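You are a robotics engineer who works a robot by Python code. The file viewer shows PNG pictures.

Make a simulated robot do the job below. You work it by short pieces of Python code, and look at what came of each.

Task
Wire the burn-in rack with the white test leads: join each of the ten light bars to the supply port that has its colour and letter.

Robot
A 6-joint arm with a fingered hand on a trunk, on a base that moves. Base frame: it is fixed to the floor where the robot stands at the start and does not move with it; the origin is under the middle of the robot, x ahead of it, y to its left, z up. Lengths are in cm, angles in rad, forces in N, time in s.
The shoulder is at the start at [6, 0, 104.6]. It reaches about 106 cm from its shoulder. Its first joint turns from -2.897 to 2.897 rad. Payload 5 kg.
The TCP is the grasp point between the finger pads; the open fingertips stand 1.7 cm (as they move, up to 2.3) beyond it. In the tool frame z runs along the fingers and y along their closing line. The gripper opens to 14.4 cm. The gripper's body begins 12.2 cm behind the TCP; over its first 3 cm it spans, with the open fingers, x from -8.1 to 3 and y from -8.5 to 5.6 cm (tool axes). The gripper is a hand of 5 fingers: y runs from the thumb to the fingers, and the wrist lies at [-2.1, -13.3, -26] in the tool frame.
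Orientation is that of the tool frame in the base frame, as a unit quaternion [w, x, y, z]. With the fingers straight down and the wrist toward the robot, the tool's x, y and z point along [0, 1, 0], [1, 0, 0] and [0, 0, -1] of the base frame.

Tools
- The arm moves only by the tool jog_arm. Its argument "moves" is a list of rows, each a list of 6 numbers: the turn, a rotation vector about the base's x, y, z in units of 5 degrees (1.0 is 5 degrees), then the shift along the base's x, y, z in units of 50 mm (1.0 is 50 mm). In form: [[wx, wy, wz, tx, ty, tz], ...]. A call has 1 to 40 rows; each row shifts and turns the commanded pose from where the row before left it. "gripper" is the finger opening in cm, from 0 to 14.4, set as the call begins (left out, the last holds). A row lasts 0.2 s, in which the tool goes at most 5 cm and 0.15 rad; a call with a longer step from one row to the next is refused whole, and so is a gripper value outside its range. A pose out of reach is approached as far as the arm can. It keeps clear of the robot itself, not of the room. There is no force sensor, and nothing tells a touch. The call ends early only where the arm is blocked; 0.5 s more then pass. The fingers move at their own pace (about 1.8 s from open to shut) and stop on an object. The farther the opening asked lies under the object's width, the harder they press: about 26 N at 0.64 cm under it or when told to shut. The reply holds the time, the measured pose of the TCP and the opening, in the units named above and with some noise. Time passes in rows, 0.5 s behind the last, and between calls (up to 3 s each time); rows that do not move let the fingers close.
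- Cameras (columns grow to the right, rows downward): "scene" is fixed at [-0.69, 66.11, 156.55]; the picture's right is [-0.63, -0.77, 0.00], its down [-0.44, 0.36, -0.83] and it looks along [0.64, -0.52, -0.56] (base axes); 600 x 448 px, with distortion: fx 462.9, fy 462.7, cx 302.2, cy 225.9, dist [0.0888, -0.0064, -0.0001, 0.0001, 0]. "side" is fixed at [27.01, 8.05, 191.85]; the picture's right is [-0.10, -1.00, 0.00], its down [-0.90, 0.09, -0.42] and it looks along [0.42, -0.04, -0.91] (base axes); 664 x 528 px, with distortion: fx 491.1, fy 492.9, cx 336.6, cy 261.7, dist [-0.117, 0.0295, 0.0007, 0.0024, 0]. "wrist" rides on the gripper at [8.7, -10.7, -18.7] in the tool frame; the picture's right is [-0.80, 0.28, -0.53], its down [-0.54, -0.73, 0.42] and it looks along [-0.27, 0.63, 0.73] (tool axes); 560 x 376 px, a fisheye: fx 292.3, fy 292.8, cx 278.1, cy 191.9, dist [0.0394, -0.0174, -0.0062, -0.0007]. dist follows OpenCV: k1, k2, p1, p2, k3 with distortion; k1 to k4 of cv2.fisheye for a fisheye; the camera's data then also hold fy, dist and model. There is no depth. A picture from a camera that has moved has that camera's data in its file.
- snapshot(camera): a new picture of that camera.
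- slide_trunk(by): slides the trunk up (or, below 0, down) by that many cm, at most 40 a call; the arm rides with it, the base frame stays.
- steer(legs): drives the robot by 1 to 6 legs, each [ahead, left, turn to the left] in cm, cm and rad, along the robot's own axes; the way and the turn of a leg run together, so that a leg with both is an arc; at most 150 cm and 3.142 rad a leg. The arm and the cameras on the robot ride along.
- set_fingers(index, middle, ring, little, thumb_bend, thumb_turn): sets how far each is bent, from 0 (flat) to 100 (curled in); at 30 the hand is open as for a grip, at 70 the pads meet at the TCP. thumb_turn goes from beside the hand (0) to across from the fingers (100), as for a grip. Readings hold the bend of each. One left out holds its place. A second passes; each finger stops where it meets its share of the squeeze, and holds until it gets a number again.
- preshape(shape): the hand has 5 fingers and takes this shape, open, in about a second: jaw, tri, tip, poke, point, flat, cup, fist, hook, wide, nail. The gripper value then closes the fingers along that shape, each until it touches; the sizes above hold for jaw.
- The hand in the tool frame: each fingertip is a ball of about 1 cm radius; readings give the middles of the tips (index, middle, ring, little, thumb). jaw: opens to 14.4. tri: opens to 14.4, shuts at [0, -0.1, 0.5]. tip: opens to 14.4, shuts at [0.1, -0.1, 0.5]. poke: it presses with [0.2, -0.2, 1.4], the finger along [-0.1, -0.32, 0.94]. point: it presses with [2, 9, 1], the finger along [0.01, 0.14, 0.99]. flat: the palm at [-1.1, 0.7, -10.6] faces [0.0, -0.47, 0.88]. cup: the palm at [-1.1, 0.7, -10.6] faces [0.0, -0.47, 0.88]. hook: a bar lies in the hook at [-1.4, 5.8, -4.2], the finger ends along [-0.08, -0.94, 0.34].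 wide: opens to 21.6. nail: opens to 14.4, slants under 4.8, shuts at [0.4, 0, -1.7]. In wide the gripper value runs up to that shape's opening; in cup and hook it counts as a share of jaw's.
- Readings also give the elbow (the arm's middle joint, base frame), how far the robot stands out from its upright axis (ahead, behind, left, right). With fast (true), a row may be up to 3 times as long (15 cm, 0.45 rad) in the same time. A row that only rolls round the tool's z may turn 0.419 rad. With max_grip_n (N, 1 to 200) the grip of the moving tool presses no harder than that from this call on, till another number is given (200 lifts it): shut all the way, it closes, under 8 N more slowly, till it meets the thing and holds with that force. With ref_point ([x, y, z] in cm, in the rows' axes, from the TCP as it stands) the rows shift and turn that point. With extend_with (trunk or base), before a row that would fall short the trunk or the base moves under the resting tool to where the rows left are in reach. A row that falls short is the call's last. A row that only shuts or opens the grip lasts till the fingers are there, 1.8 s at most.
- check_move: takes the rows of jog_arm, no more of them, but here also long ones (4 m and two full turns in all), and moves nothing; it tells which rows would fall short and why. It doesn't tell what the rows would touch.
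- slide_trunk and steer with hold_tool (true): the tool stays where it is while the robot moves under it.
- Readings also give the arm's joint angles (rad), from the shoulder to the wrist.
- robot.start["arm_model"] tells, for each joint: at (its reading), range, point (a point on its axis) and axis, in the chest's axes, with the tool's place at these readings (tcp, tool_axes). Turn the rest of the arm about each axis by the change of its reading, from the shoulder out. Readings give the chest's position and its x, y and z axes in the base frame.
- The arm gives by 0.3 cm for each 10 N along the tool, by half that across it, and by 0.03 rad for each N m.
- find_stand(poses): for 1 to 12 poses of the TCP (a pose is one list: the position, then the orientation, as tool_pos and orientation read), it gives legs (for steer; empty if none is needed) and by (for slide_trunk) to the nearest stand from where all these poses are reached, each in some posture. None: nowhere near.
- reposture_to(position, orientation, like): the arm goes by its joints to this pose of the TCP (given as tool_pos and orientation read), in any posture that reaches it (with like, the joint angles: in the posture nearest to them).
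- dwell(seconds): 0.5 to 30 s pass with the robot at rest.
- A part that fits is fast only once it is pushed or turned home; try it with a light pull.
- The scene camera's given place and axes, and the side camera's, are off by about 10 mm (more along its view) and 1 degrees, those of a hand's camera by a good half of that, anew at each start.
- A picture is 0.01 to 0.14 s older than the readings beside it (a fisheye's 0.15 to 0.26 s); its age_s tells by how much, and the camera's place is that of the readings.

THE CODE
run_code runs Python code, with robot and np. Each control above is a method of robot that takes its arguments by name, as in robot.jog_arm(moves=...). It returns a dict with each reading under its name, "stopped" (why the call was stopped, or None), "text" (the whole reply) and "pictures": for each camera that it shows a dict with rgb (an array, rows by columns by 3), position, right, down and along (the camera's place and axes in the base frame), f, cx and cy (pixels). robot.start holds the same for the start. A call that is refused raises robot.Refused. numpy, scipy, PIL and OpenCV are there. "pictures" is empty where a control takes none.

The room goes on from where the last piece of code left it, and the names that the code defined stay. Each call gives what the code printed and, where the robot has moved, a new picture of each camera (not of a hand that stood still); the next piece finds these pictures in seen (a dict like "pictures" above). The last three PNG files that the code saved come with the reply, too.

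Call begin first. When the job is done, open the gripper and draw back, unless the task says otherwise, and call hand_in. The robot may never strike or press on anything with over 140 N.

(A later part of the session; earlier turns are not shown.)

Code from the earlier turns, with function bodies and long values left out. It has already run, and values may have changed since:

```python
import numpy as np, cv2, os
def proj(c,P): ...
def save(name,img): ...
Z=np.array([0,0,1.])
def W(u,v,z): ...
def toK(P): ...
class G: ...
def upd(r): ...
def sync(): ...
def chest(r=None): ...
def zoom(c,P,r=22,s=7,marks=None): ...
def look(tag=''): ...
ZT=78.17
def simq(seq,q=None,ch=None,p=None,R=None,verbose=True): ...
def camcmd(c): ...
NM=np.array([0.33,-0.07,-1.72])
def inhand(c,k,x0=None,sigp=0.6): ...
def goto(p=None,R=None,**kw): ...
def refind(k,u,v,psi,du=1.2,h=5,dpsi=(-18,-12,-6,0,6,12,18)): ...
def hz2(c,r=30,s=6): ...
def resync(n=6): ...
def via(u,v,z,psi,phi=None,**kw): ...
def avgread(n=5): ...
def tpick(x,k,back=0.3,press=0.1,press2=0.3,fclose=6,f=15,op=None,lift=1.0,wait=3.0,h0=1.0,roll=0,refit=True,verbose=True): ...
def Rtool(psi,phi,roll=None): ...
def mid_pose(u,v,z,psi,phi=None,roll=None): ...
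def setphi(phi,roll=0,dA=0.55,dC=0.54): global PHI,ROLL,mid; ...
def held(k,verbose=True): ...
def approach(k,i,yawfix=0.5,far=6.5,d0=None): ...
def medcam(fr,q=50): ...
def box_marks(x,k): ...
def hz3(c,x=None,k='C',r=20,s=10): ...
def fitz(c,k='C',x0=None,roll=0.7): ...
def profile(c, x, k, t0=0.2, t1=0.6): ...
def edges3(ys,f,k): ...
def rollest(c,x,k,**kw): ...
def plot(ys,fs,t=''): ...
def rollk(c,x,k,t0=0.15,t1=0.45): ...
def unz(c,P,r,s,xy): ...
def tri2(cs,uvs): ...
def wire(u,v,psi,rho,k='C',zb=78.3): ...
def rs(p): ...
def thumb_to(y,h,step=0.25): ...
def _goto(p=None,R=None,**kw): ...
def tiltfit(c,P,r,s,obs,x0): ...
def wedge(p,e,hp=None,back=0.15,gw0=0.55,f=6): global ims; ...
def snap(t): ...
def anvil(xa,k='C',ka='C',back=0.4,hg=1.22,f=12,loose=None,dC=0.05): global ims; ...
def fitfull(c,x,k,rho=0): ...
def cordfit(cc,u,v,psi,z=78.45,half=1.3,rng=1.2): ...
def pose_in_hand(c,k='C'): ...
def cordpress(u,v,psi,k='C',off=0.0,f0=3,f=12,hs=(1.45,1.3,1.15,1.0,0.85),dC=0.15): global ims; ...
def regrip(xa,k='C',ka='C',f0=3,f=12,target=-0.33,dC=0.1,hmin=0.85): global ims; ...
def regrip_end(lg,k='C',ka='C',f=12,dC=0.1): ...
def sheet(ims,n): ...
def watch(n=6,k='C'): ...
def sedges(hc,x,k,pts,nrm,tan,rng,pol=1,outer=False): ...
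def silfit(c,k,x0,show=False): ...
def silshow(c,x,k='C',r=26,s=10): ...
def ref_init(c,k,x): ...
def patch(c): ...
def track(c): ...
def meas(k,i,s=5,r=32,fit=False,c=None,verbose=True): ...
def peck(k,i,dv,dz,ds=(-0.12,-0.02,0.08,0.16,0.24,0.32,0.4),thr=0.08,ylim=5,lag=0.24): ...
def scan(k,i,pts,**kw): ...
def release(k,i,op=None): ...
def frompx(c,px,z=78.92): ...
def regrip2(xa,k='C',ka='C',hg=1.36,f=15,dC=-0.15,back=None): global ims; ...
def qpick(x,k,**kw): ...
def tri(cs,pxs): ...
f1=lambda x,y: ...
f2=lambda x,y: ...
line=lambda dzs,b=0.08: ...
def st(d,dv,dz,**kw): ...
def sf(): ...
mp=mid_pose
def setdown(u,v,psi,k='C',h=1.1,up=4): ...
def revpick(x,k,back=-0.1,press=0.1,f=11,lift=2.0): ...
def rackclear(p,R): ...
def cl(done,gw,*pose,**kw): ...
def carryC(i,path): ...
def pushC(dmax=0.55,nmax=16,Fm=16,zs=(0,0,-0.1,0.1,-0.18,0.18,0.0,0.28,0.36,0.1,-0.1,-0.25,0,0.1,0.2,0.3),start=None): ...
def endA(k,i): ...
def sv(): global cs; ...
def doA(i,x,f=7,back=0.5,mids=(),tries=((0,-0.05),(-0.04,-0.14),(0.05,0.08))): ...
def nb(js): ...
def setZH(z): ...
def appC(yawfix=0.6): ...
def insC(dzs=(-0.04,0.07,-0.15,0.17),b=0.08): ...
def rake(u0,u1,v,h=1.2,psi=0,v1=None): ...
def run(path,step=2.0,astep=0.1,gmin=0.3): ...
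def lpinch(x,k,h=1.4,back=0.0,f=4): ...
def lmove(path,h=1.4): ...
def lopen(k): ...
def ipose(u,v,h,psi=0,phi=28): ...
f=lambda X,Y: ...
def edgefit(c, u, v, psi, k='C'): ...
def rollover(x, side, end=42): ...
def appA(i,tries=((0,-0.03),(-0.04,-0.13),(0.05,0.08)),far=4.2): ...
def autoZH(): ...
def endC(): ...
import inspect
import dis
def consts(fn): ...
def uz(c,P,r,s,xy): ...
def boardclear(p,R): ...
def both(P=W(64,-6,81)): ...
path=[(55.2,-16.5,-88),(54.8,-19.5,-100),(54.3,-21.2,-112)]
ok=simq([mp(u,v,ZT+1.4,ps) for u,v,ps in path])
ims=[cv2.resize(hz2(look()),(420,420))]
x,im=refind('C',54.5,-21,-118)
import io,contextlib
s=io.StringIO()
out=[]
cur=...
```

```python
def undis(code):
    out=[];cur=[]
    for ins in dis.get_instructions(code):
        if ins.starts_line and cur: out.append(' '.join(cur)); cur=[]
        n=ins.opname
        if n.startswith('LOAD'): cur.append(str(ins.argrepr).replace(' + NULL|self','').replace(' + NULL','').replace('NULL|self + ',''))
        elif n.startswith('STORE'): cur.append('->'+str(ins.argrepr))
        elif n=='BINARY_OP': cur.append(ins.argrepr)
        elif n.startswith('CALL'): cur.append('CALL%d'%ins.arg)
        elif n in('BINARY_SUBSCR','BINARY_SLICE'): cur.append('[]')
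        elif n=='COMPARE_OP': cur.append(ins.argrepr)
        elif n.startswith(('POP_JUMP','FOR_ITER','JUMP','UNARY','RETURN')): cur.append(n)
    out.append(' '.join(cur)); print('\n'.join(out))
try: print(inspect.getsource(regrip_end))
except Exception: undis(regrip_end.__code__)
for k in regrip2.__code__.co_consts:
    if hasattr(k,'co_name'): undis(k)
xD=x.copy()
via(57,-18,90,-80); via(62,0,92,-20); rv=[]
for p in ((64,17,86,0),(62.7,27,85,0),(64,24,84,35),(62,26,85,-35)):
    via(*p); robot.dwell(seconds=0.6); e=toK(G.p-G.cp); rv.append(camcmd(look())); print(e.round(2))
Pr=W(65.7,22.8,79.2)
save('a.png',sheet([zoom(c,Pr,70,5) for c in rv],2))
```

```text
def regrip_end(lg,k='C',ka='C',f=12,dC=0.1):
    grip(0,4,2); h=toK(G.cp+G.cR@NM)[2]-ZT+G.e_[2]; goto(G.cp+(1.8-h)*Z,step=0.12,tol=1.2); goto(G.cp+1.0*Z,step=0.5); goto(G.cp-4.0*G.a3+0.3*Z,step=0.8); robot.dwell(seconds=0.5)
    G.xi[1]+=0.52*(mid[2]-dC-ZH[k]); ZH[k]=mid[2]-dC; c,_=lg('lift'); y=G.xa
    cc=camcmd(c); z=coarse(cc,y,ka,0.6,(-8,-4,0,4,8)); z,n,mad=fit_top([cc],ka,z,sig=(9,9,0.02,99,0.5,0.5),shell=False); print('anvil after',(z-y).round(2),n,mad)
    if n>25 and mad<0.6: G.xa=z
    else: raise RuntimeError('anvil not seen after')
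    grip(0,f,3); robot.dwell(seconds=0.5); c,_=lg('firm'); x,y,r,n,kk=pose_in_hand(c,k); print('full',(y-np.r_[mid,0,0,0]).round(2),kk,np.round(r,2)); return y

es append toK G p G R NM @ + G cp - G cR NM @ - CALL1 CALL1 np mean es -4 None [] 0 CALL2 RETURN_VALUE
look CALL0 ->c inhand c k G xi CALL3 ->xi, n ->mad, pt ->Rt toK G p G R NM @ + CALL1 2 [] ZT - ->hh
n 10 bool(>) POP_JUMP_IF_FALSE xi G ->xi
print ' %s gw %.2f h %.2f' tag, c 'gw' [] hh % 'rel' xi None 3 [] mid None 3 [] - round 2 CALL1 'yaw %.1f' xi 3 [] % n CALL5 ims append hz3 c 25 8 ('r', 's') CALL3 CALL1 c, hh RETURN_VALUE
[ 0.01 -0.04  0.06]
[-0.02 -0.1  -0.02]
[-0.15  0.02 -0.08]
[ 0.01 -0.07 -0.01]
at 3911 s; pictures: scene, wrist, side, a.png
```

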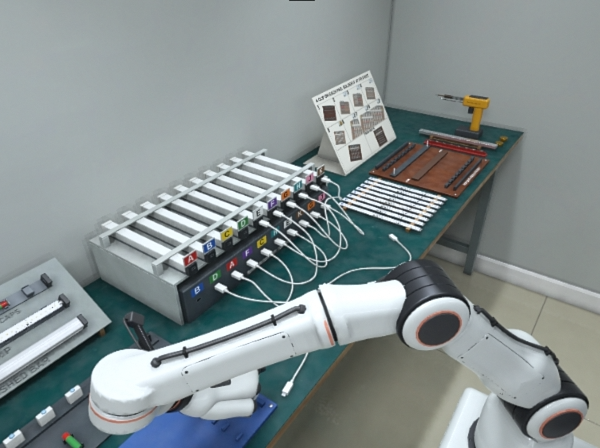

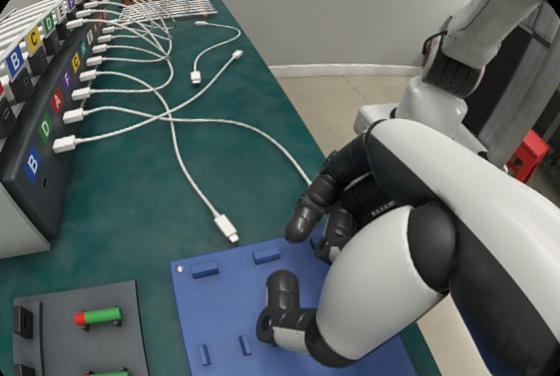

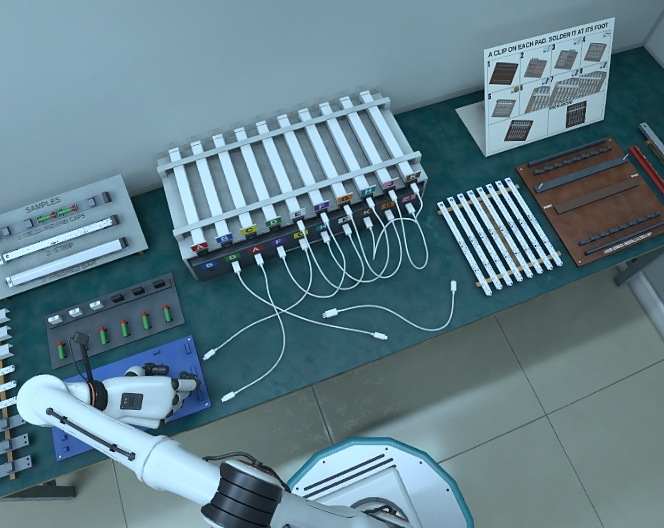

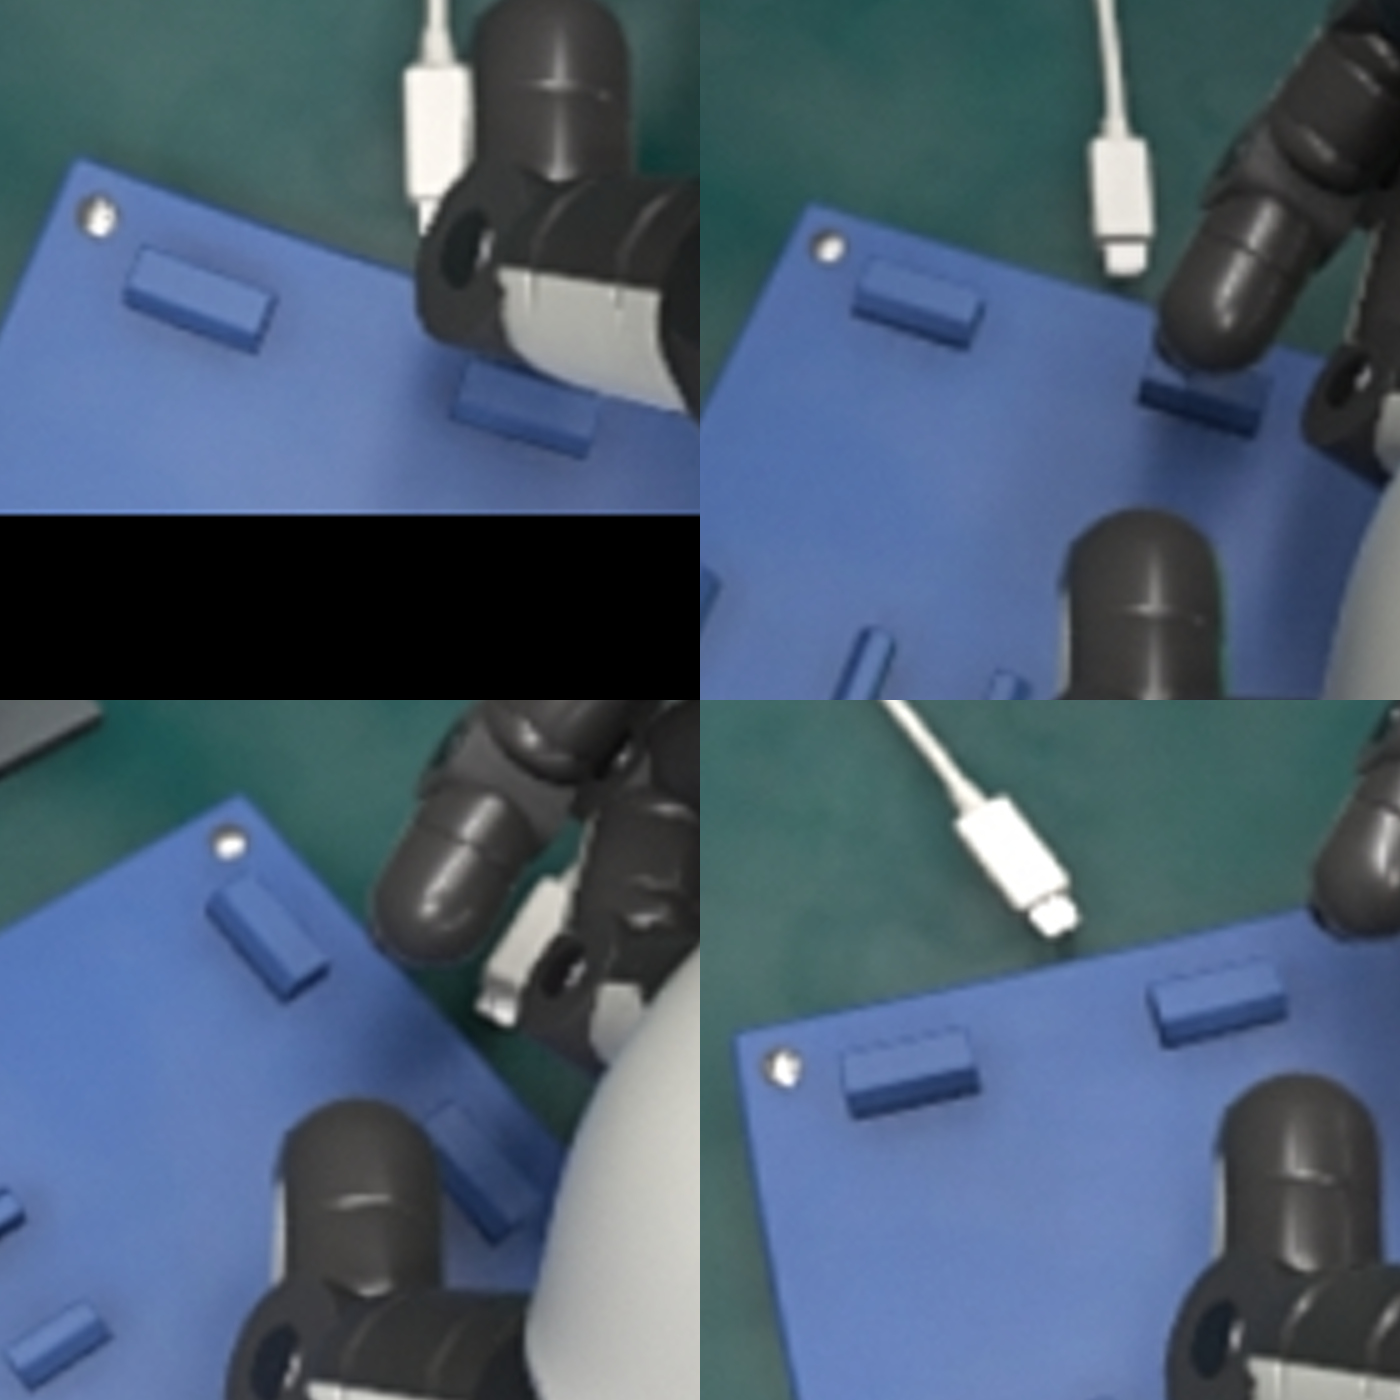

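```python
obs={'t++':[(124,285),(153,295),(215,193),(147,390)],'t+-':[(141,247),(165,257),(250,175),(142,350)],'t-+':[(259,331),(271,324),(292,278),(277,365)],'t--':[(275,292),(283,291),(326,257),(269,328)],
'b-+':[(256,352),(267,347),(286,301),(280,392)],'b++':[(124,305),(153,316),(207,213),(153,420)],'corner':[(77,159),(108,204),(240,93),(33,335)],'screw':[(98,215),(128,247),(229,143),(83,368)]}
for k,o in obs.items():
    px=[uz(c,Pr,70,5,p) for c,p in zip(rv,o)]; t=tri(rv,px); print(k,t.round(2),'h %.2f'%(t[2]-ZT),np.abs([proj(c,W(*t))[0]-p for c,p in zip(rv,px)]).max().round(1))
def ribmarks(u,v,zt,zb,l=2.5,w=0.8):
    c=[(u+a*l/2,v+b*w/2) for a,b in ((1,1),(1,-1),(-1,-1),(-1,1))]; T=[W(*p,zt) for p in c]; B=[W(*p,zb) for p in c]
    return [(np.array([T[i] for j in range(4) for i in (j,(j+1)%4)]),(255,0,0)),(np.array([B[i] for j in range(4) for i in (j,(j+1)%4)]),(255,255,0))]
old=[camcmd(G.views[i]) for i in (1854,1728,1490,225)]
save('a.png',sheet([zoom(c,W(68.7,22.9,79.2),25,8,ribmarks(68.7,22.9,79.4,78.77)) for c in rv+old],4))
```

```text
t++ [69.54 23.14 79.92] h 1.75 1.9
t+- [69.49 22.43 80.11] h 1.94 2.2
t-+ [67.17 23.14 80.09] h 1.92 0.9
t-- [67.16 22.42 80.16] h 1.99 1.2
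b-+ [67.18 23.33 79.43] h 1.26 0.9
b++ [69.54 23.36 79.36] h 1.19 0.8
corner [71.4  21.21 79.38] h 1.21 1.0
screw [70.62 22.03 79.31] h 1.14 1.0
at 3911 s; pictures: a.png
```

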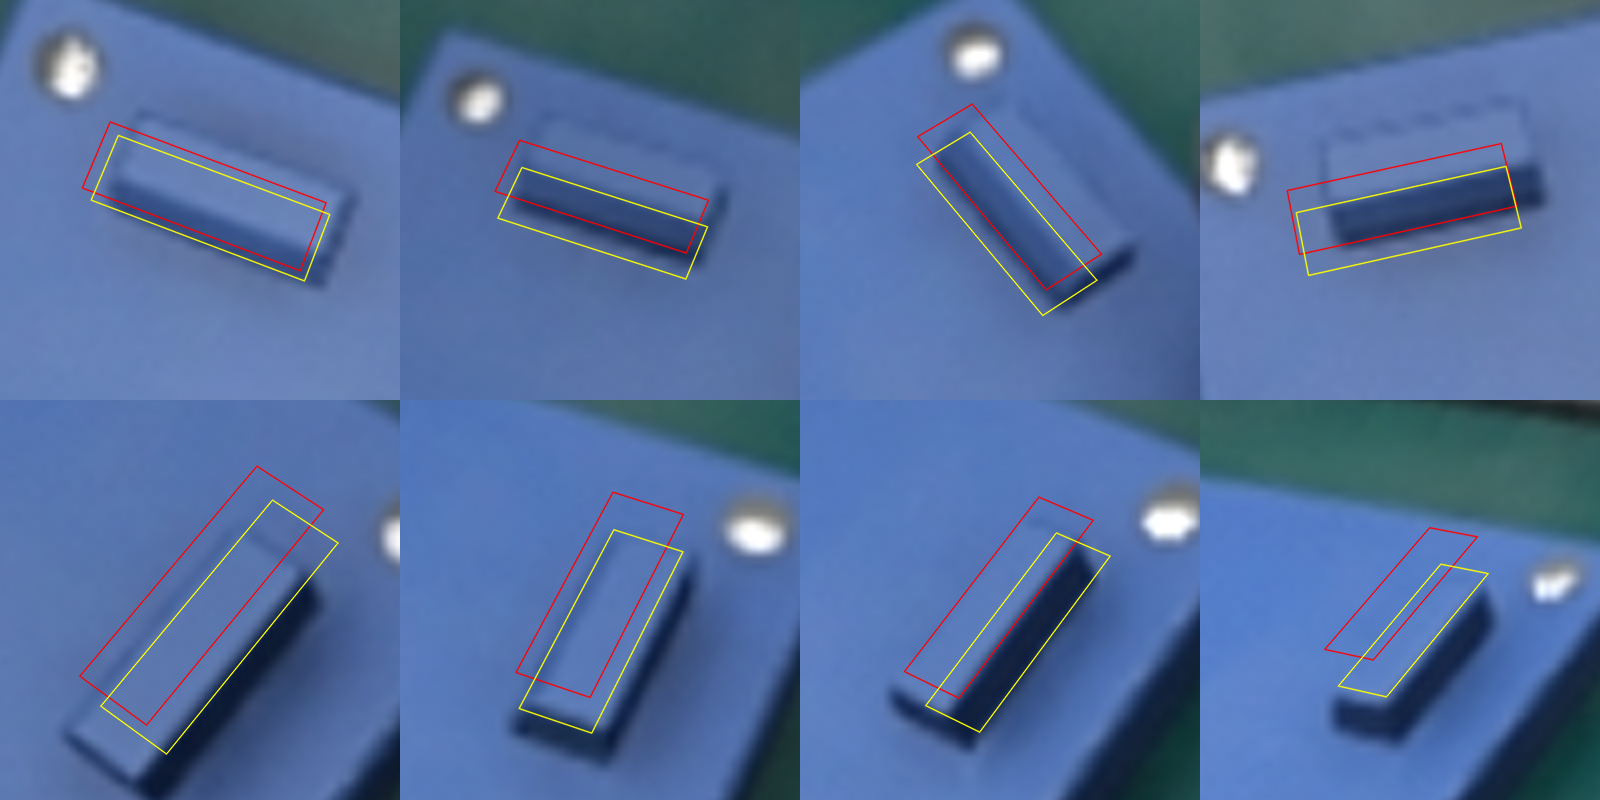

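```python
P2=W(68.7,22.9,79.2)
o2={'t-+':[(68,330),(113,308),(92,285),(132,297)],'t--':[(130,375),(198,330),(150,315),(190,307)],'t+-':[(304,168),(292,150),(275,142),(288,195)]}
for k,o in o2.items():
    px=[uz(c,Pr,70,5,p) for c,p in zip(rv,obs[k])]+[uz(c,P2,25,8,p) for c,p in zip(old,o)]; t=tri(rv+old,px); print(k,t.round(2),'h %.2f'%(t[2]-ZT),np.abs([proj(c,W(*t))[0]-p for c,p in zip(rv+old,px)]).max(1).round(1))
def probe(u,v,h0,psi=0,dz=0.08,nmax=22):
    via(u,v,ZT+h0+1.5,psi,step=1.2); via(u,v,ZT+h0,psi,step=0.5); log=[]
    for j in range(nmax):
        goto(G.cp-dz*Z,step=0.1,tol=1.2); h=toK(G.p+G.R@NM)[2]-ZT; hc=toK(G.cp+G.cR@NM)[2]-ZT; log.append((round(hc,2),round(h,2)))
        if j>1 and (h-hc)-(log[0][1]-log[0][0])>0.13: break
    print([tuple(map(float,a)) for a in log[-5:]],G.last['fingertips'][0],G.last['fingertips'][4]); goto(G.cp+1.6*Z,step=0.6); return log
via(68.3,25,85,0,grip=2.6,force=20)
l1=probe(68.3,22.85+2.35,3.3)
l2=probe(65.5,22.85+2.35,2.7)
via(66,20,84,0); l3=probe(74,14,1.5)
```

```text
t-+ [67.14 22.98 79.5 ] h 1.33 [1.3 1.7 2.7 1.3 1.5 2.3 1.8 4.2]
t-- [67.16 22.18 79.47] h 1.30 [1.1 1.7 2.4 1.2 2.5 1.2 1.6 4. ]
t+- [69.55 22.19 79.42] h 1.25 [2.  2.7 1.2 2.7 2.1 0.5 2.2 4.6]
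[(3.22, 3.03), (3.14, 3.04), (3.06, 2.95), (2.98, 2.97)] [0.44, 2.27, -1.59] [0.39, -2.39, -1.83]
[(2.22, 2.24), (2.14, 2.03), (2.06, 2.05), (1.98, 2.01), (1.9, 2.0)] [0.44, 2.27, -1.59] [0.39, -2.39, -1.83]
[(1.42, 1.18), (1.34, 1.18), (1.26, 1.12), (1.18, 1.12)] [0.44, 2.27, -1.59] [0.34, -2.44, -1.82]
at 3932 s; pictures: scene, wrist, side
```

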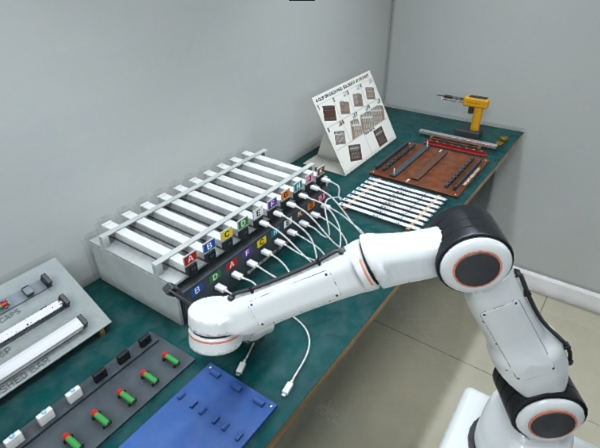

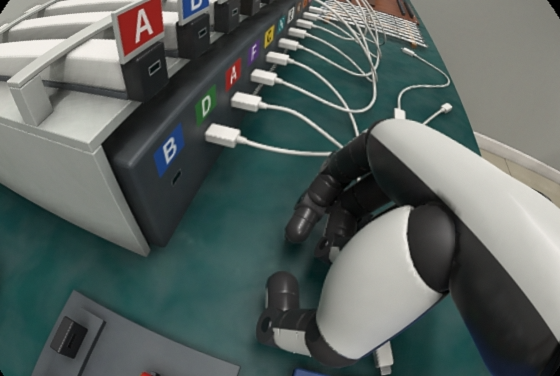

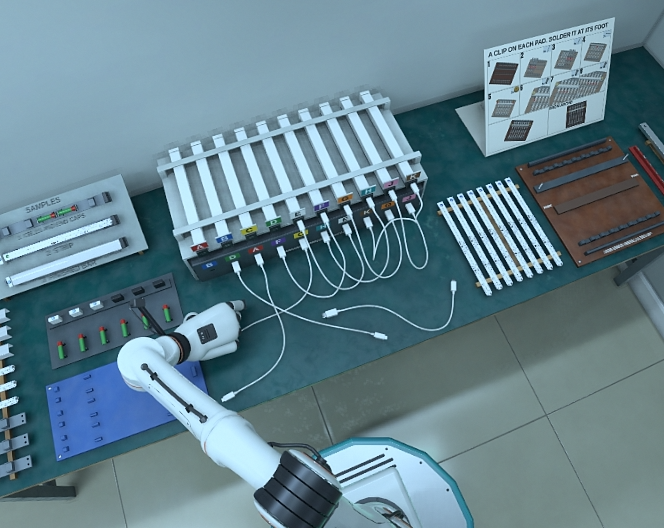

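```python
def probe(u,v,h0,psi=0,dz=0.1,nmax=16):
    via(u,v,ZT+h0+1.5,psi,step=1.2); via(u,v,ZT+h0,psi,step=0.5); log=[]
    for j in range(nmax):
        goto(G.cp-dz*Z,step=0.1,tol=1.2); h=toK(G.p+G.R@NM)[2]-ZT; hc=toK(G.cp+G.cR@NM)[2]-ZT; log.append((hc,h-hc,G.last['fingertips'][0][2],G.last['fingertips'][4][2])); L=np.array(log)
        if j>3 and L[-2:,1].mean()-L[:3,1].mean()>0.22: break
    print(L.T.round(2)); goto(G.cp+1.8*Z,step=0.6); return L
l3=probe(74,14,1.75)
via(70,20,84,0); l1=probe(68.35,22.6+2.35,3.0)
l2=probe(65.3,22.6+2.35,2.4)
```

```text
[[ 1.65  1.55  1.45  1.35  1.25  1.15  1.05  0.95]
 [-0.23 -0.1  -0.14 -0.08 -0.18 -0.03  0.09  0.08]
 [-1.59 -1.59 -1.59 -1.59 -1.59 -1.59 -1.59 -1.59]
 [-1.82 -1.82 -1.82 -1.82 -1.82 -1.82 -1.82 -1.84]]
[[ 2.9   2.8   2.7   2.6   2.5   2.4   2.3 ]
 [-0.05 -0.02 -0.04  0.01  0.1   0.19  0.3 ]
 [-1.59 -1.59 -1.59 -1.59 -1.59 -1.59 -1.59]
 [-1.83 -1.83 -1.83 -1.83 -1.83 -1.83 -1.83]]
[[ 2.3   2.2   2.1   2.    1.9   1.8 ]
 [-0.01 -0.03  0.01  0.1   0.18  0.26]
 [-1.64 -1.64 -1.64 -1.64 -1.64 -1.64]
 [-1.83 -1.83 -1.78 -1.74 -1.74 -1.74]]
at 3952 s; pictures: scene, wrist, side
```

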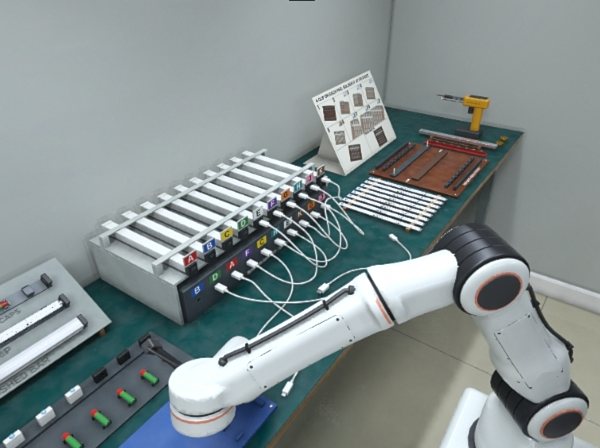

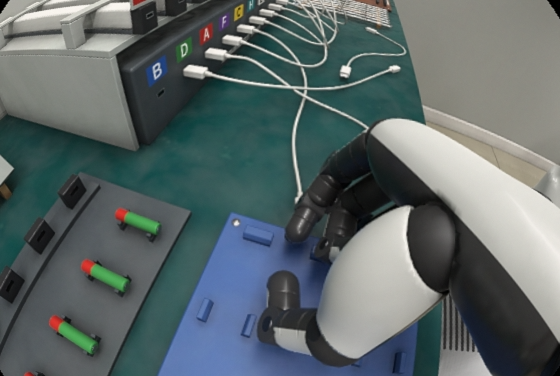

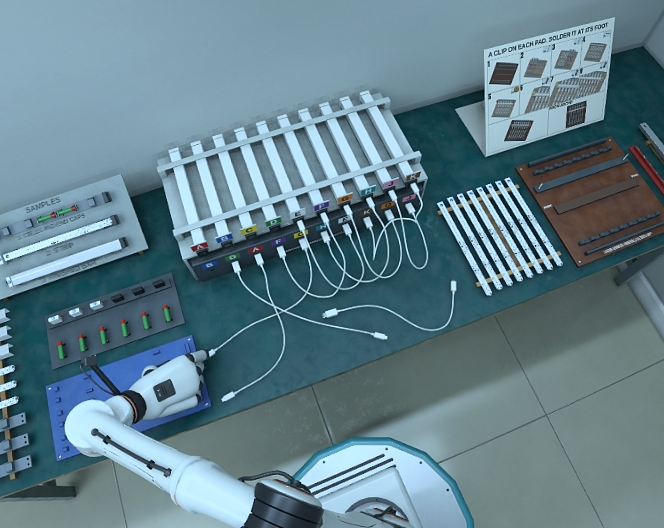

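```python
via(66,14,95,10,grip=2.6,force=20)
r=upd(robot.steer(legs=[[0,20,0]],hold_tool=True)); print(r['stopped'],r['robot x, y, heading']); sync(); resync()
print('shoulder',toK(chest()[0]+chest()[1]@np.array([6,0,19.])))
print(simq([mp(62,16,88,60),mp(54.3,16.8,83,99),mp(54.3,16.8,79.6,99),mp(55,9,79.6,88),mp(55,9,86,88),mp(66,5,92,40),mp(64,-10,92,-30),mp(56,-21,86,-100),mp(55.5,-21.2,79.1,-127),mp(58,-16,86,-115),mp(61,-4,92,-100),mp(60,10,92,-95),mp(56,13,86,-92),mp(55,9,79.5,-92),mp(57,-3,82,-75),mp(63,-9,86,-35),mp(68,-7,94,-10),mp(77.3,-5.9,95.5,-3)]))
```

```text
None [3.46, 18.06, 0.287]
resync [ 0.01 -0.   -0.  ] [ 0. -0.  0.] sd [0.005 0.004 0.005]
shoulder [ 14.053  16.368 104.588]
[62.319 16.412 86.326] [ 0.21  -0.375  0.     2.328  0.242  0.508  0.101] E 0.00 marg 0.24 q6min 0.49 wrist [ 43.77   10.885 108.297]
[54.288 17.321 81.326] [ 0.5   -0.231  0.     2.339  0.652  1.105 -1.318] E 0.00 marg 0.21 q6min 0.57 wrist [ 43.352   1.353 103.297]
[54.288 17.321 77.926] [ 0.5   -0.177  0.     2.384  0.735  1.039 -1.401] E 0.00 marg 0.18 q6min 1.04 wrist [43.352  1.353 99.897]
[55.088  9.513 77.926] [ 0.67  -0.143  0.     2.352  0.748  1.019 -1.384] E 0.00 marg 0.19 q6min 1.02 wrist [41.305 -4.074 99.897]
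[55.088  9.513 84.326] [ 0.67  -0.235  0.     2.264  0.597  1.144 -1.238] E 0.00 marg 0.24 q6min 1.06 wrist [ 41.305  -4.074 106.297]
[66.44   5.278 90.326] [ 0.318 -0.275  0.     2.146 -0.174  0.558  0.625] E 0.00 marg 0.30 q6min 0.55 wrist [ 47.12    6.429 112.297]
[ 64.412 -10.319  90.326] [ 0.204  0.038  0.     1.836 -1.244  1.432  1.958] E 0.00 marg 0.42 q6min 0.57 wrist [ 58.885   8.23  112.297]
[ 55.841 -21.496  84.326] [ 0.455  0.574  0.     1.259 -1.456  2.37   2.155] E 0.00 marg 0.49 q6min 1.51 wrist [ 71.381  -9.959 106.297]
[ 55.133 -21.57   77.426] [ 0.548  0.838  0.     0.998 -1.51   2.727  2.224] E 0.00 marg 0.14 q6min 2.44 wrist [ 74.217 -18.345  99.397]
[ 57.718 -16.438  84.326] [ 0.419  0.702  0.     1.056 -1.724  2.883  1.966] E 0.00 marg -0.02 q6min 2.76 wrist [ 75.715  -9.316 106.297]
[60.841 -4.496 90.326] [ 0.173  0.538  0.     1.17  -2.002  3.142  1.672] E 0.41 marg -0.28 q6min 2.89 wrist [ 76.381   7.041 112.297]
[59.885  9.492 90.326] [-0.075  0.444  0.     1.312 -1.88   3.142  1.863] E 0.90 marg -0.28 q6min 3.14 wrist [ 74.36   22.34  112.297]
[55.912 12.487 84.326] [-0.148  0.379  0.     1.549 -2.374  3.722  1.402] E 0.00 marg -0.86 q6min 3.37 wrist [ 69.695  26.074 106.297]
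[54.912  8.487 77.826] [-0.079  0.4    0.     1.687 -2.639  4.043  1.155] E 0.00 marg -1.18 q6min 3.84 wrist [68.695 22.074 99.797]
[57.066 -3.517 80.326] [ 0.079  0.304  0.     1.758 -3.05   4.273  0.646] E 0.00 marg -1.41 q6min 4.08 wrist [ 66.274  13.507 102.297]
[63.383 -9.353 84.326] [ 0.172  0.095  0.     1.922 -3.596  4.865 -0.175] E 0.00 marg -2.00 q6min 4.34 wrist [ 59.494   9.606 106.297]
[68.496 -7.159 92.326] [ 0.209 -0.026  0.     1.857 -3.622  5.123 -0.752] E 0.00 marg -2.26 q6min 4.91 wrist [ 56.959   8.381 114.297]
[77.812 -5.997 93.826] [ 0.189  0.176  0.     1.585 -3.572  5.147 -0.904] E 0.00 marg -2.28 q6min 5.13 wrist [ 64.467   8.021 115.797]
False
at 3961 s; pictures: scene, wrist, side
```

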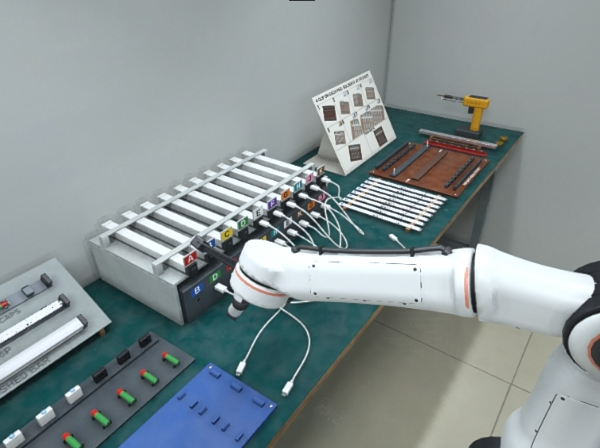

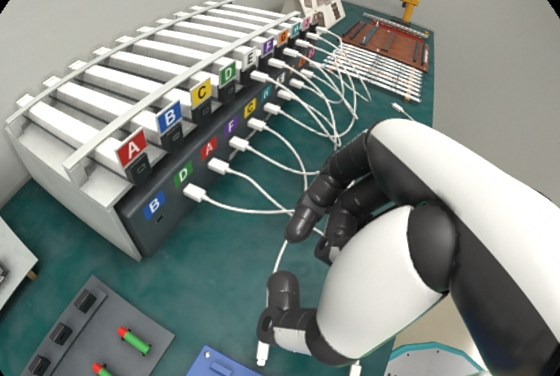

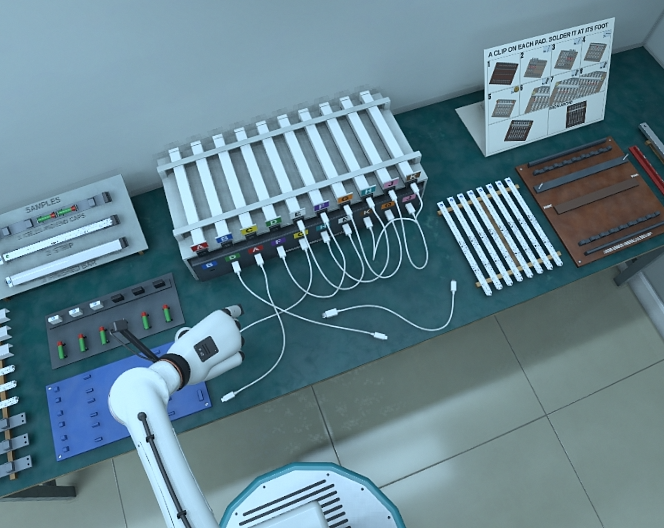

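```python
cp0,cR0=chest()
pathD=[(66,5,92,40),(64,-10,92,-30),(56,-21,85,-100),(55.5,-21.2,79.1,-127),(57.5,-17,83,-110),(60,-4,87,-92),(59,10,87,-88),(56,12,83,-90),(55,9,79.5,-92),(57,-3,82,-75),(63,-9,86,-35),(68,-7,94,-10),(77.3,-5.9,95.5,-3)]
for dzc in (8,13):
    print(dzc,simq([mp(*p) for p in [(62,16,88,60),(54.3,16.8,79.6,99),(55,9,79.6,88)]+pathD],ch=(cp0+dzc*Z,cR0),p=G.cp+dzc*Z,R=G.cR))
```

```text
[62.319 16.412 86.326] [ 0.209 -0.267  0.     2.453  0.649  0.274 -0.203] E 0.00 marg 0.11 q6min 0.26 wrist [ 43.77   10.885 108.297]
[54.288 17.321 77.926] [ 0.5   -0.004  0.     2.454  0.973  0.909 -1.656] E 0.00 marg 0.08 q6min 0.36 wrist [43.352  1.353 99.897]
[55.088  9.513 77.926] [ 0.67   0.025  0.     2.421  0.985  0.895 -1.639] E 0.00 marg 0.12 q6min 0.90 wrist [41.305 -4.074 99.897]
[66.44   5.278 90.326] [ 0.318 -0.198  0.     2.283 -0.134  0.311  0.715] E 0.00 marg 0.14 q6min 0.29 wrist [ 47.12    6.429 112.297]
[ 64.412 -10.319  90.326] [ 0.204  0.105  0.     1.961 -1.255  1.276  2.174] E 0.00 marg 0.28 q6min 0.33 wrist [ 58.885   8.23  112.297]
[ 55.841 -21.496  83.326] [ 0.455  0.647  0.     1.37  -1.269  2.11   2.419] E 0.00 marg 0.58 q6min 1.35 wrist [ 71.381  -9.959 105.297]
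[ 55.133 -21.57   77.426] [ 0.548  0.911  0.     1.07  -1.236  2.411  2.529] E 0.00 marg 0.45 q6min 2.17 wrist [ 74.217 -18.345  99.397]
[ 57.258 -17.461  81.326] [ 0.418  0.741  0.     1.266 -1.245  2.269  2.489] E 0.00 marg 0.48 q6min 2.27 wrist [ 74.565  -8.797 103.297]
[59.912 -4.513 85.326] [ 0.146  0.542  0.     1.486 -1.232  2.211  2.5  ] E 0.00 marg 0.49 q6min 2.21 wrist [ 73.695   9.074 107.297]
[58.948  9.482 85.326] [-0.107  0.491  0.     1.564 -1.152  2.271  2.626] E 0.00 marg 0.38 q6min 2.22 wrist [ 71.749  23.998 107.297]
[55.93  11.484 81.326] [-0.14   0.482  0.     1.686 -1.009  2.126  2.807] E 0.00 marg 0.19 q6min 2.13 wrist [ 69.23   25.544 103.297]
[54.912  8.487 77.826] [-0.079  0.509  0.     1.743 -0.952  1.996  2.883] E 0.00 marg 0.12 q6min 2.00 wrist [68.695 22.074 99.797]
[57.066 -3.517 80.326] [ 0.079  0.408  0.     1.827 -1.14   1.804  2.65 ] E 0.00 marg 0.17 q6min 1.80 wrist [ 66.274  13.507 102.297]
[63.383 -9.353 84.326] [ 0.172  0.193  0.     2.014 -1.281  1.268  2.373] E 0.00 marg 0.39 q6min 1.27 wrist [ 59.494   9.606 106.297]
[68.496 -7.159 92.326] [ 0.209  0.033  0.     1.994 -1.176  1.004  1.989] E 0.00 marg 0.55 q6min 1.00 wrist [ 56.959   8.381 114.297]
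[77.812 -5.997 93.826] [ 0.189  0.219  0.     1.729 -1.104  0.978  1.837] E 0.00 marg 0.63 q6min 0.98 wrist [ 64.467   8.021 115.797]
8 True
[62.319 16.412 86.326] [ 0.209 -0.163  0.     2.507  1.39   0.18  -0.909] E 0.00 marg 0.06 q6min 0.11 wrist [ 43.77   10.885 108.297]
[54.288 17.321 77.926] [ 0.5    0.134  0.     2.47   1.145  0.858 -1.858] E 0.00 marg 0.04 q6min 0.30 wrist [43.352  1.353 99.897]
[55.088  9.513 77.926] [ 0.67   0.159  0.     2.437  1.155  0.847 -1.838] E 0.00 marg 0.10 q6min 0.85 wrist [41.305 -4.074 99.897]
[66.44   5.278 90.326] [ 0.318 -0.121  0.     2.347 -0.153  0.148  0.818] E 0.00 marg 0.11 q6min 0.14 wrist [ 47.12    6.429 112.297]
[ 64.412 -10.319  90.326] [ 0.204  0.169  0.     2.017 -1.281  1.188  2.315] E 0.00 marg 0.21 q6min 0.19 wrist [ 58.885   8.23  112.297]
[ 55.841 -21.496  83.326] [ 0.455  0.706  0.     1.404 -1.199  1.992  2.533] E 0.00 marg 0.47 q6min 1.26 wrist [ 71.381  -9.959 105.297]
[ 55.133 -21.57   77.426] [ 0.548  0.975  0.     1.085 -1.137  2.277  2.647] E 0.00 marg 0.36 q6min 2.05 wrist [ 74.217 -18.345  99.397]
[ 57.258 -17.461  81.326] [ 0.418  0.801  0.     1.294 -1.158  2.139  2.606] E 0.00 marg 0.37 q6min 2.14 wrist [ 74.565  -8.797 103.297]
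[59.912 -4.513 85.326] [ 0.146  0.6    0.     1.525 -1.143  2.072  2.624] E 0.00 marg 0.37 q6min 2.07 wrist [ 73.695   9.074 107.297]
[58.948  9.482 85.326] [-0.107  0.552  0.     1.603 -1.051  2.119  2.753] E 0.00 marg 0.25 q6min 2.08 wrist [ 71.749  23.998 107.297]
[55.93  11.484 81.326] [-0.14   0.556  0.     1.71  -0.928  1.984  2.913] E 0.00 marg 0.09 q6min 1.98 wrist [ 69.23   25.544 103.297]
[54.912  8.487 77.826] [-0.079  0.592  0.     1.755 -0.885  1.865  2.977] E 0.00 marg 0.02 q6min 1.87 wrist [68.695 22.074 99.797]
[57.066 -3.517 80.326] [ 0.079  0.49   0.     1.848 -1.095  1.688  2.759] E 0.00 marg 0.07 q6min 1.69 wrist [ 66.274  13.507 102.297]
[63.383 -9.353 84.326] [ 0.172  0.276  0.     2.05  -1.31   1.185  2.513] E 0.00 marg 0.28 q6min 1.19 wrist [ 59.494   9.606 106.297]
[68.496 -7.159 92.326] [ 0.209  0.092  0.     2.057 -1.244  0.919  2.151] E 0.00 marg 0.50 q6min 0.92 wrist [ 56.959   8.381 114.297]
[77.812 -5.997 93.826] [ 0.189  0.266  0.     1.796 -1.164  0.892  1.985] E 0.00 marg 0.57 q6min 0.89 wrist [ 64.467   8.021 115.797]
13 False
at 3961 s; pictures: none, as the robot has not moved
```

```python
via(62,16,88,60); x,im=refind('C',54.3,16.8,99); ims=[im]
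lpinch(x,'C',h=1.4,back=0.1)
for p in [(54.3,14,94),(54.4,11.5,90),(54.8,9,86)]: lmove([p])
ims.append(cv2.resize(hz2(look()),(420,420))); lopen('C')
xa,im=refind('C',54.8,9,86); ims.append(im); save('a.png',sheet(ims,3))
via(62,8,90,70)
```

```text
plug C [54.35 16.36 78.62 99.28 -0.01  0.1 ] 48 0.16
pinch 0.54
0.54 0.53 0.54 plug C [54.76  9.26 78.62 81.95 -0.02  0.14] 48 0.2
at 3979 s; pictures: scene, wrist, side, a.png
```

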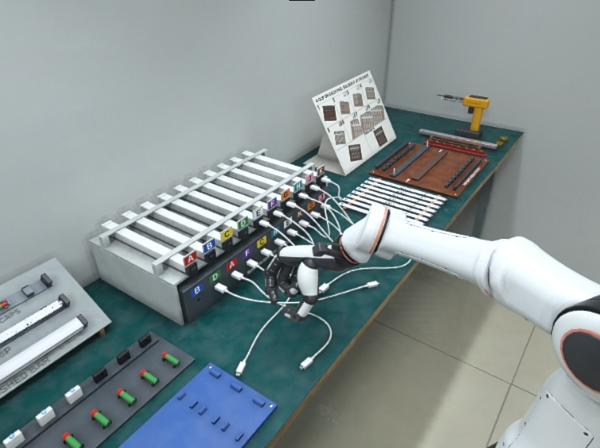

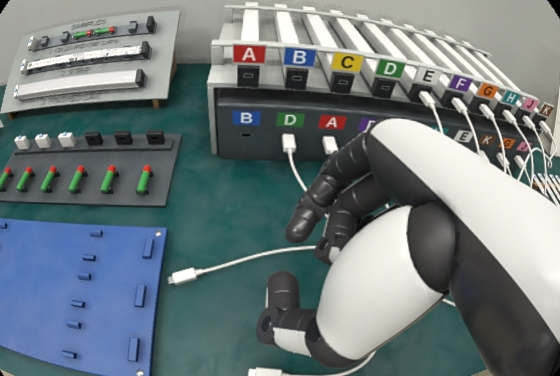

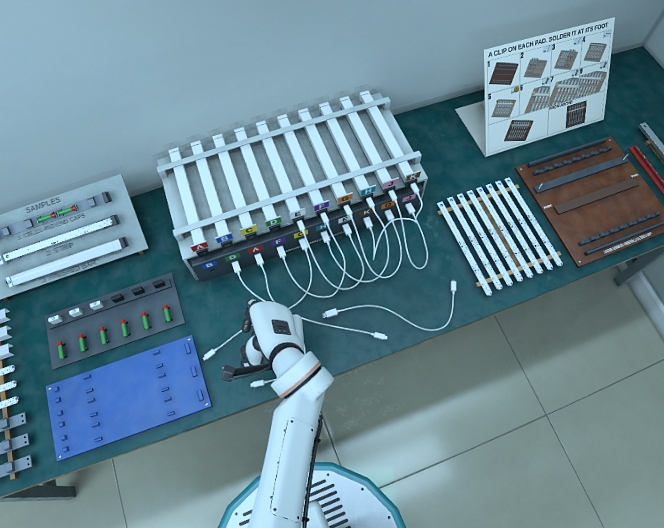

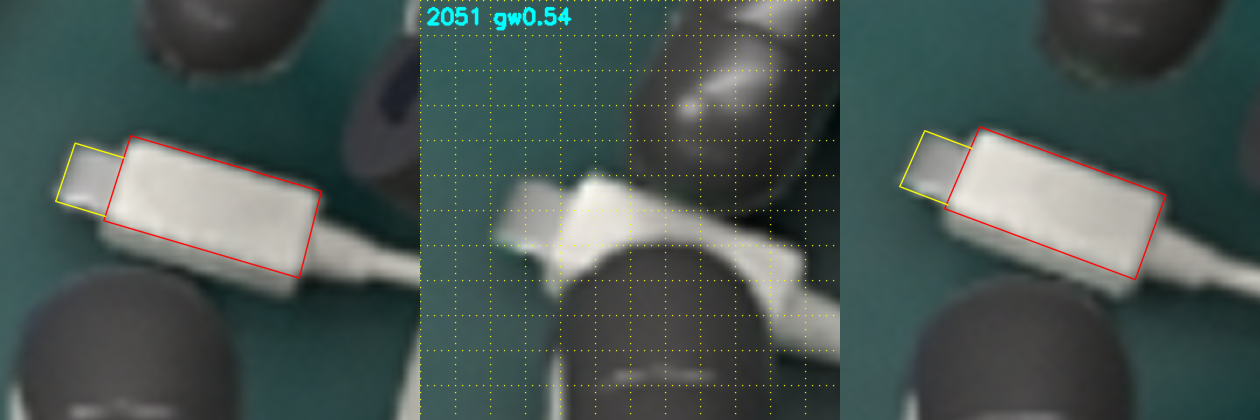

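```python
xA=xa.copy(); via(66,3,93,20); via(65,-8,92,-30)
r=upd(robot.slide_trunk(by=7,hold_tool=True)); print(r['stopped'],r['trunk travel left (down, up)']); sync(); resync()
pathD=[(57.5,-17,83,-112),(60,-4,87,-96),(59.5,10,87,-92),(57,14.5,84,-96),(55.4,13.8,81.2,-98)]
ok=simq([mp(*p) for p in [(56,-21,85,-100),(57,-22.3,83.2,-127),(55.5,-21.2,79.1,-127)]+pathD+[(54.8,9.3,79.4,-98),(54.8,9.3,79.4,-101)]]); print(ok)
if ok:
    via(57,-20,86,-100); x,im=refind('C',55.5,-21.2,-127); ims=[im]
    c=qpick(x,'C',back=0.35,lift=2.2); ims.append(cv2.resize(hz3(c),(420,420))); save('a.png',sheet(ims,3))
```

```text
None [-33.6, 25.4]
resync [-0.12  0.05  0.12] [0. 0. 0.] sd [0.004 0.004 0.004]
[ 55.841 -21.496  83.326] [ 0.457  0.635  0.     1.362 -1.286  2.135  2.393] E 0.00 marg 0.61 q6min 1.41 wrist [ 71.381  -9.959 105.297]
[ 56.633 -22.67   81.526] [ 0.553  0.933  0.     0.902 -1.509  2.722  2.223] E 0.00 marg 0.14 q6min 2.23 wrist [ 75.717 -19.445 103.497]
[ 55.133 -21.57   77.426] [ 0.55   0.899  0.     1.065 -1.262  2.442  2.499] E 0.00 marg 0.30 q6min 2.44 wrist [ 74.217 -18.345  99.397]
[ 57.242 -17.452  81.326] [ 0.428  0.743  0.     1.234 -1.274  2.332  2.457] E 0.00 marg 0.46 q6min 2.33 wrist [ 74.84   -9.398 103.297]
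[59.876 -4.506 85.326] [ 0.163  0.557  0.     1.435 -1.26   2.299  2.472] E 0.00 marg 0.52 q6min 2.29 wrist [ 74.573   8.087 107.297]
[59.412  9.487 85.326] [-0.086  0.512  0.     1.503 -1.182  2.361  2.597] E 0.00 marg 0.40 q6min 2.31 wrist [ 73.195  23.074 107.297]
[56.876 13.994 82.326] [-0.149  0.516  0.     1.577 -1.03   2.281  2.789] E 0.00 marg 0.21 q6min 2.28 wrist [ 71.573  26.587 104.297]
[55.259 13.299 79.526] [-0.132  0.517  0.     1.651 -0.941  2.164  2.892] E 0.00 marg 0.11 q6min 2.16 wrist [ 70.386  25.371 101.497]
[54.659  8.799 77.726] [-0.054  0.515  0.     1.705 -0.937  2.065  2.898] E 0.00 marg 0.10 q6min 2.07 wrist [69.786 20.871 99.697]
[54.633  8.807 77.726] [-0.039  0.528  0.     1.685 -0.923  2.087  2.913] E 0.00 marg 0.09 q6min 2.09 wrist [70.371 20.071 99.697]
True
plug C [  55.38  -21.07   78.62 -126.83    0.01    0.09] 47 0.17
e [ 0.07 -0.02 -0.04] refit [ 0.   -0.03 -0.    0.11  0.01  0.22] 42 0.22
  held gw 0.74 rel [0.47 0.07] yaw 1.4 25
at 4003 s; pictures: scene, wrist, side, a.png
```

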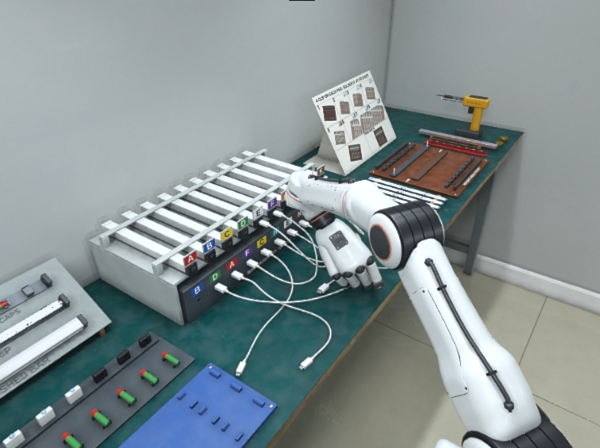

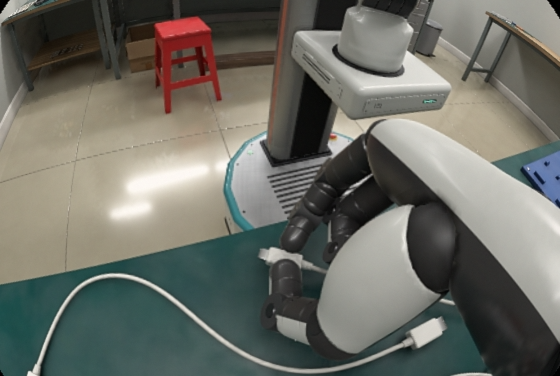

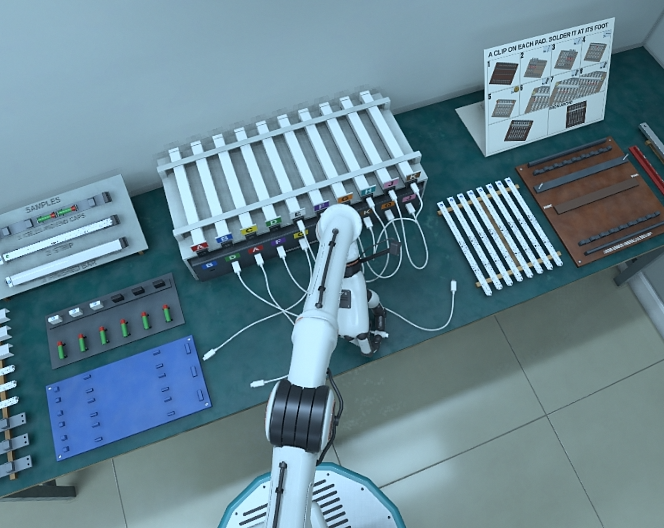

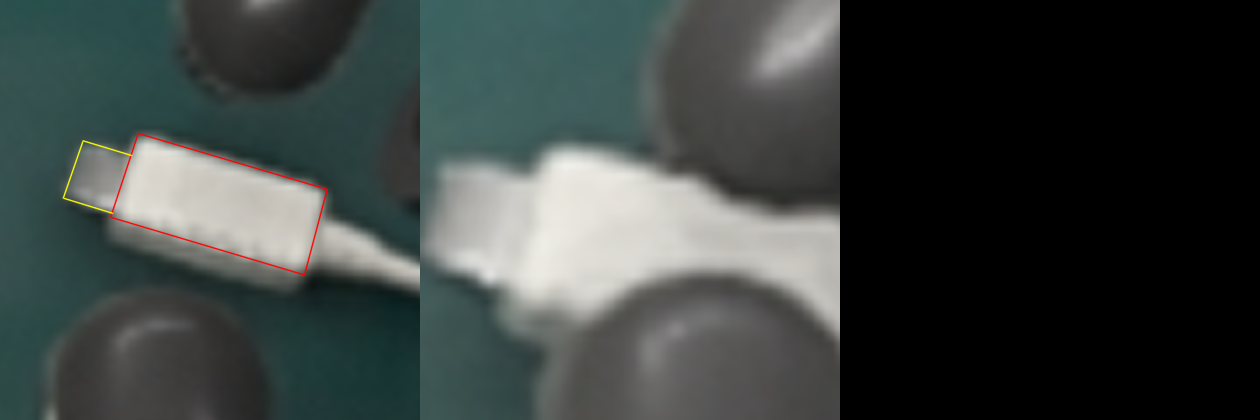

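```python
def scz(P=W(66,3,79),r=85,s=3):
    return zoom(robot.snapshot(camera='scene')['pictures']['scene'],P,r,s)
ims=[]
for p in [(55,-16,84,-115),(55,-5,87,-102),(56.5,6,88,-96)]:
    if not run([p],step=1.0,astep=0.07): break
    ims.append(scz())
c=held('C'); save('a.png',sheet(ims,3)); save('b.png',hz3(c))
```

```text
0.7 0.7 0.7   held gw 0.70 rel [0.46 0.08] yaw -0.2 22
at 4010 s; pictures: scene, wrist, side, a.png, b.png
```

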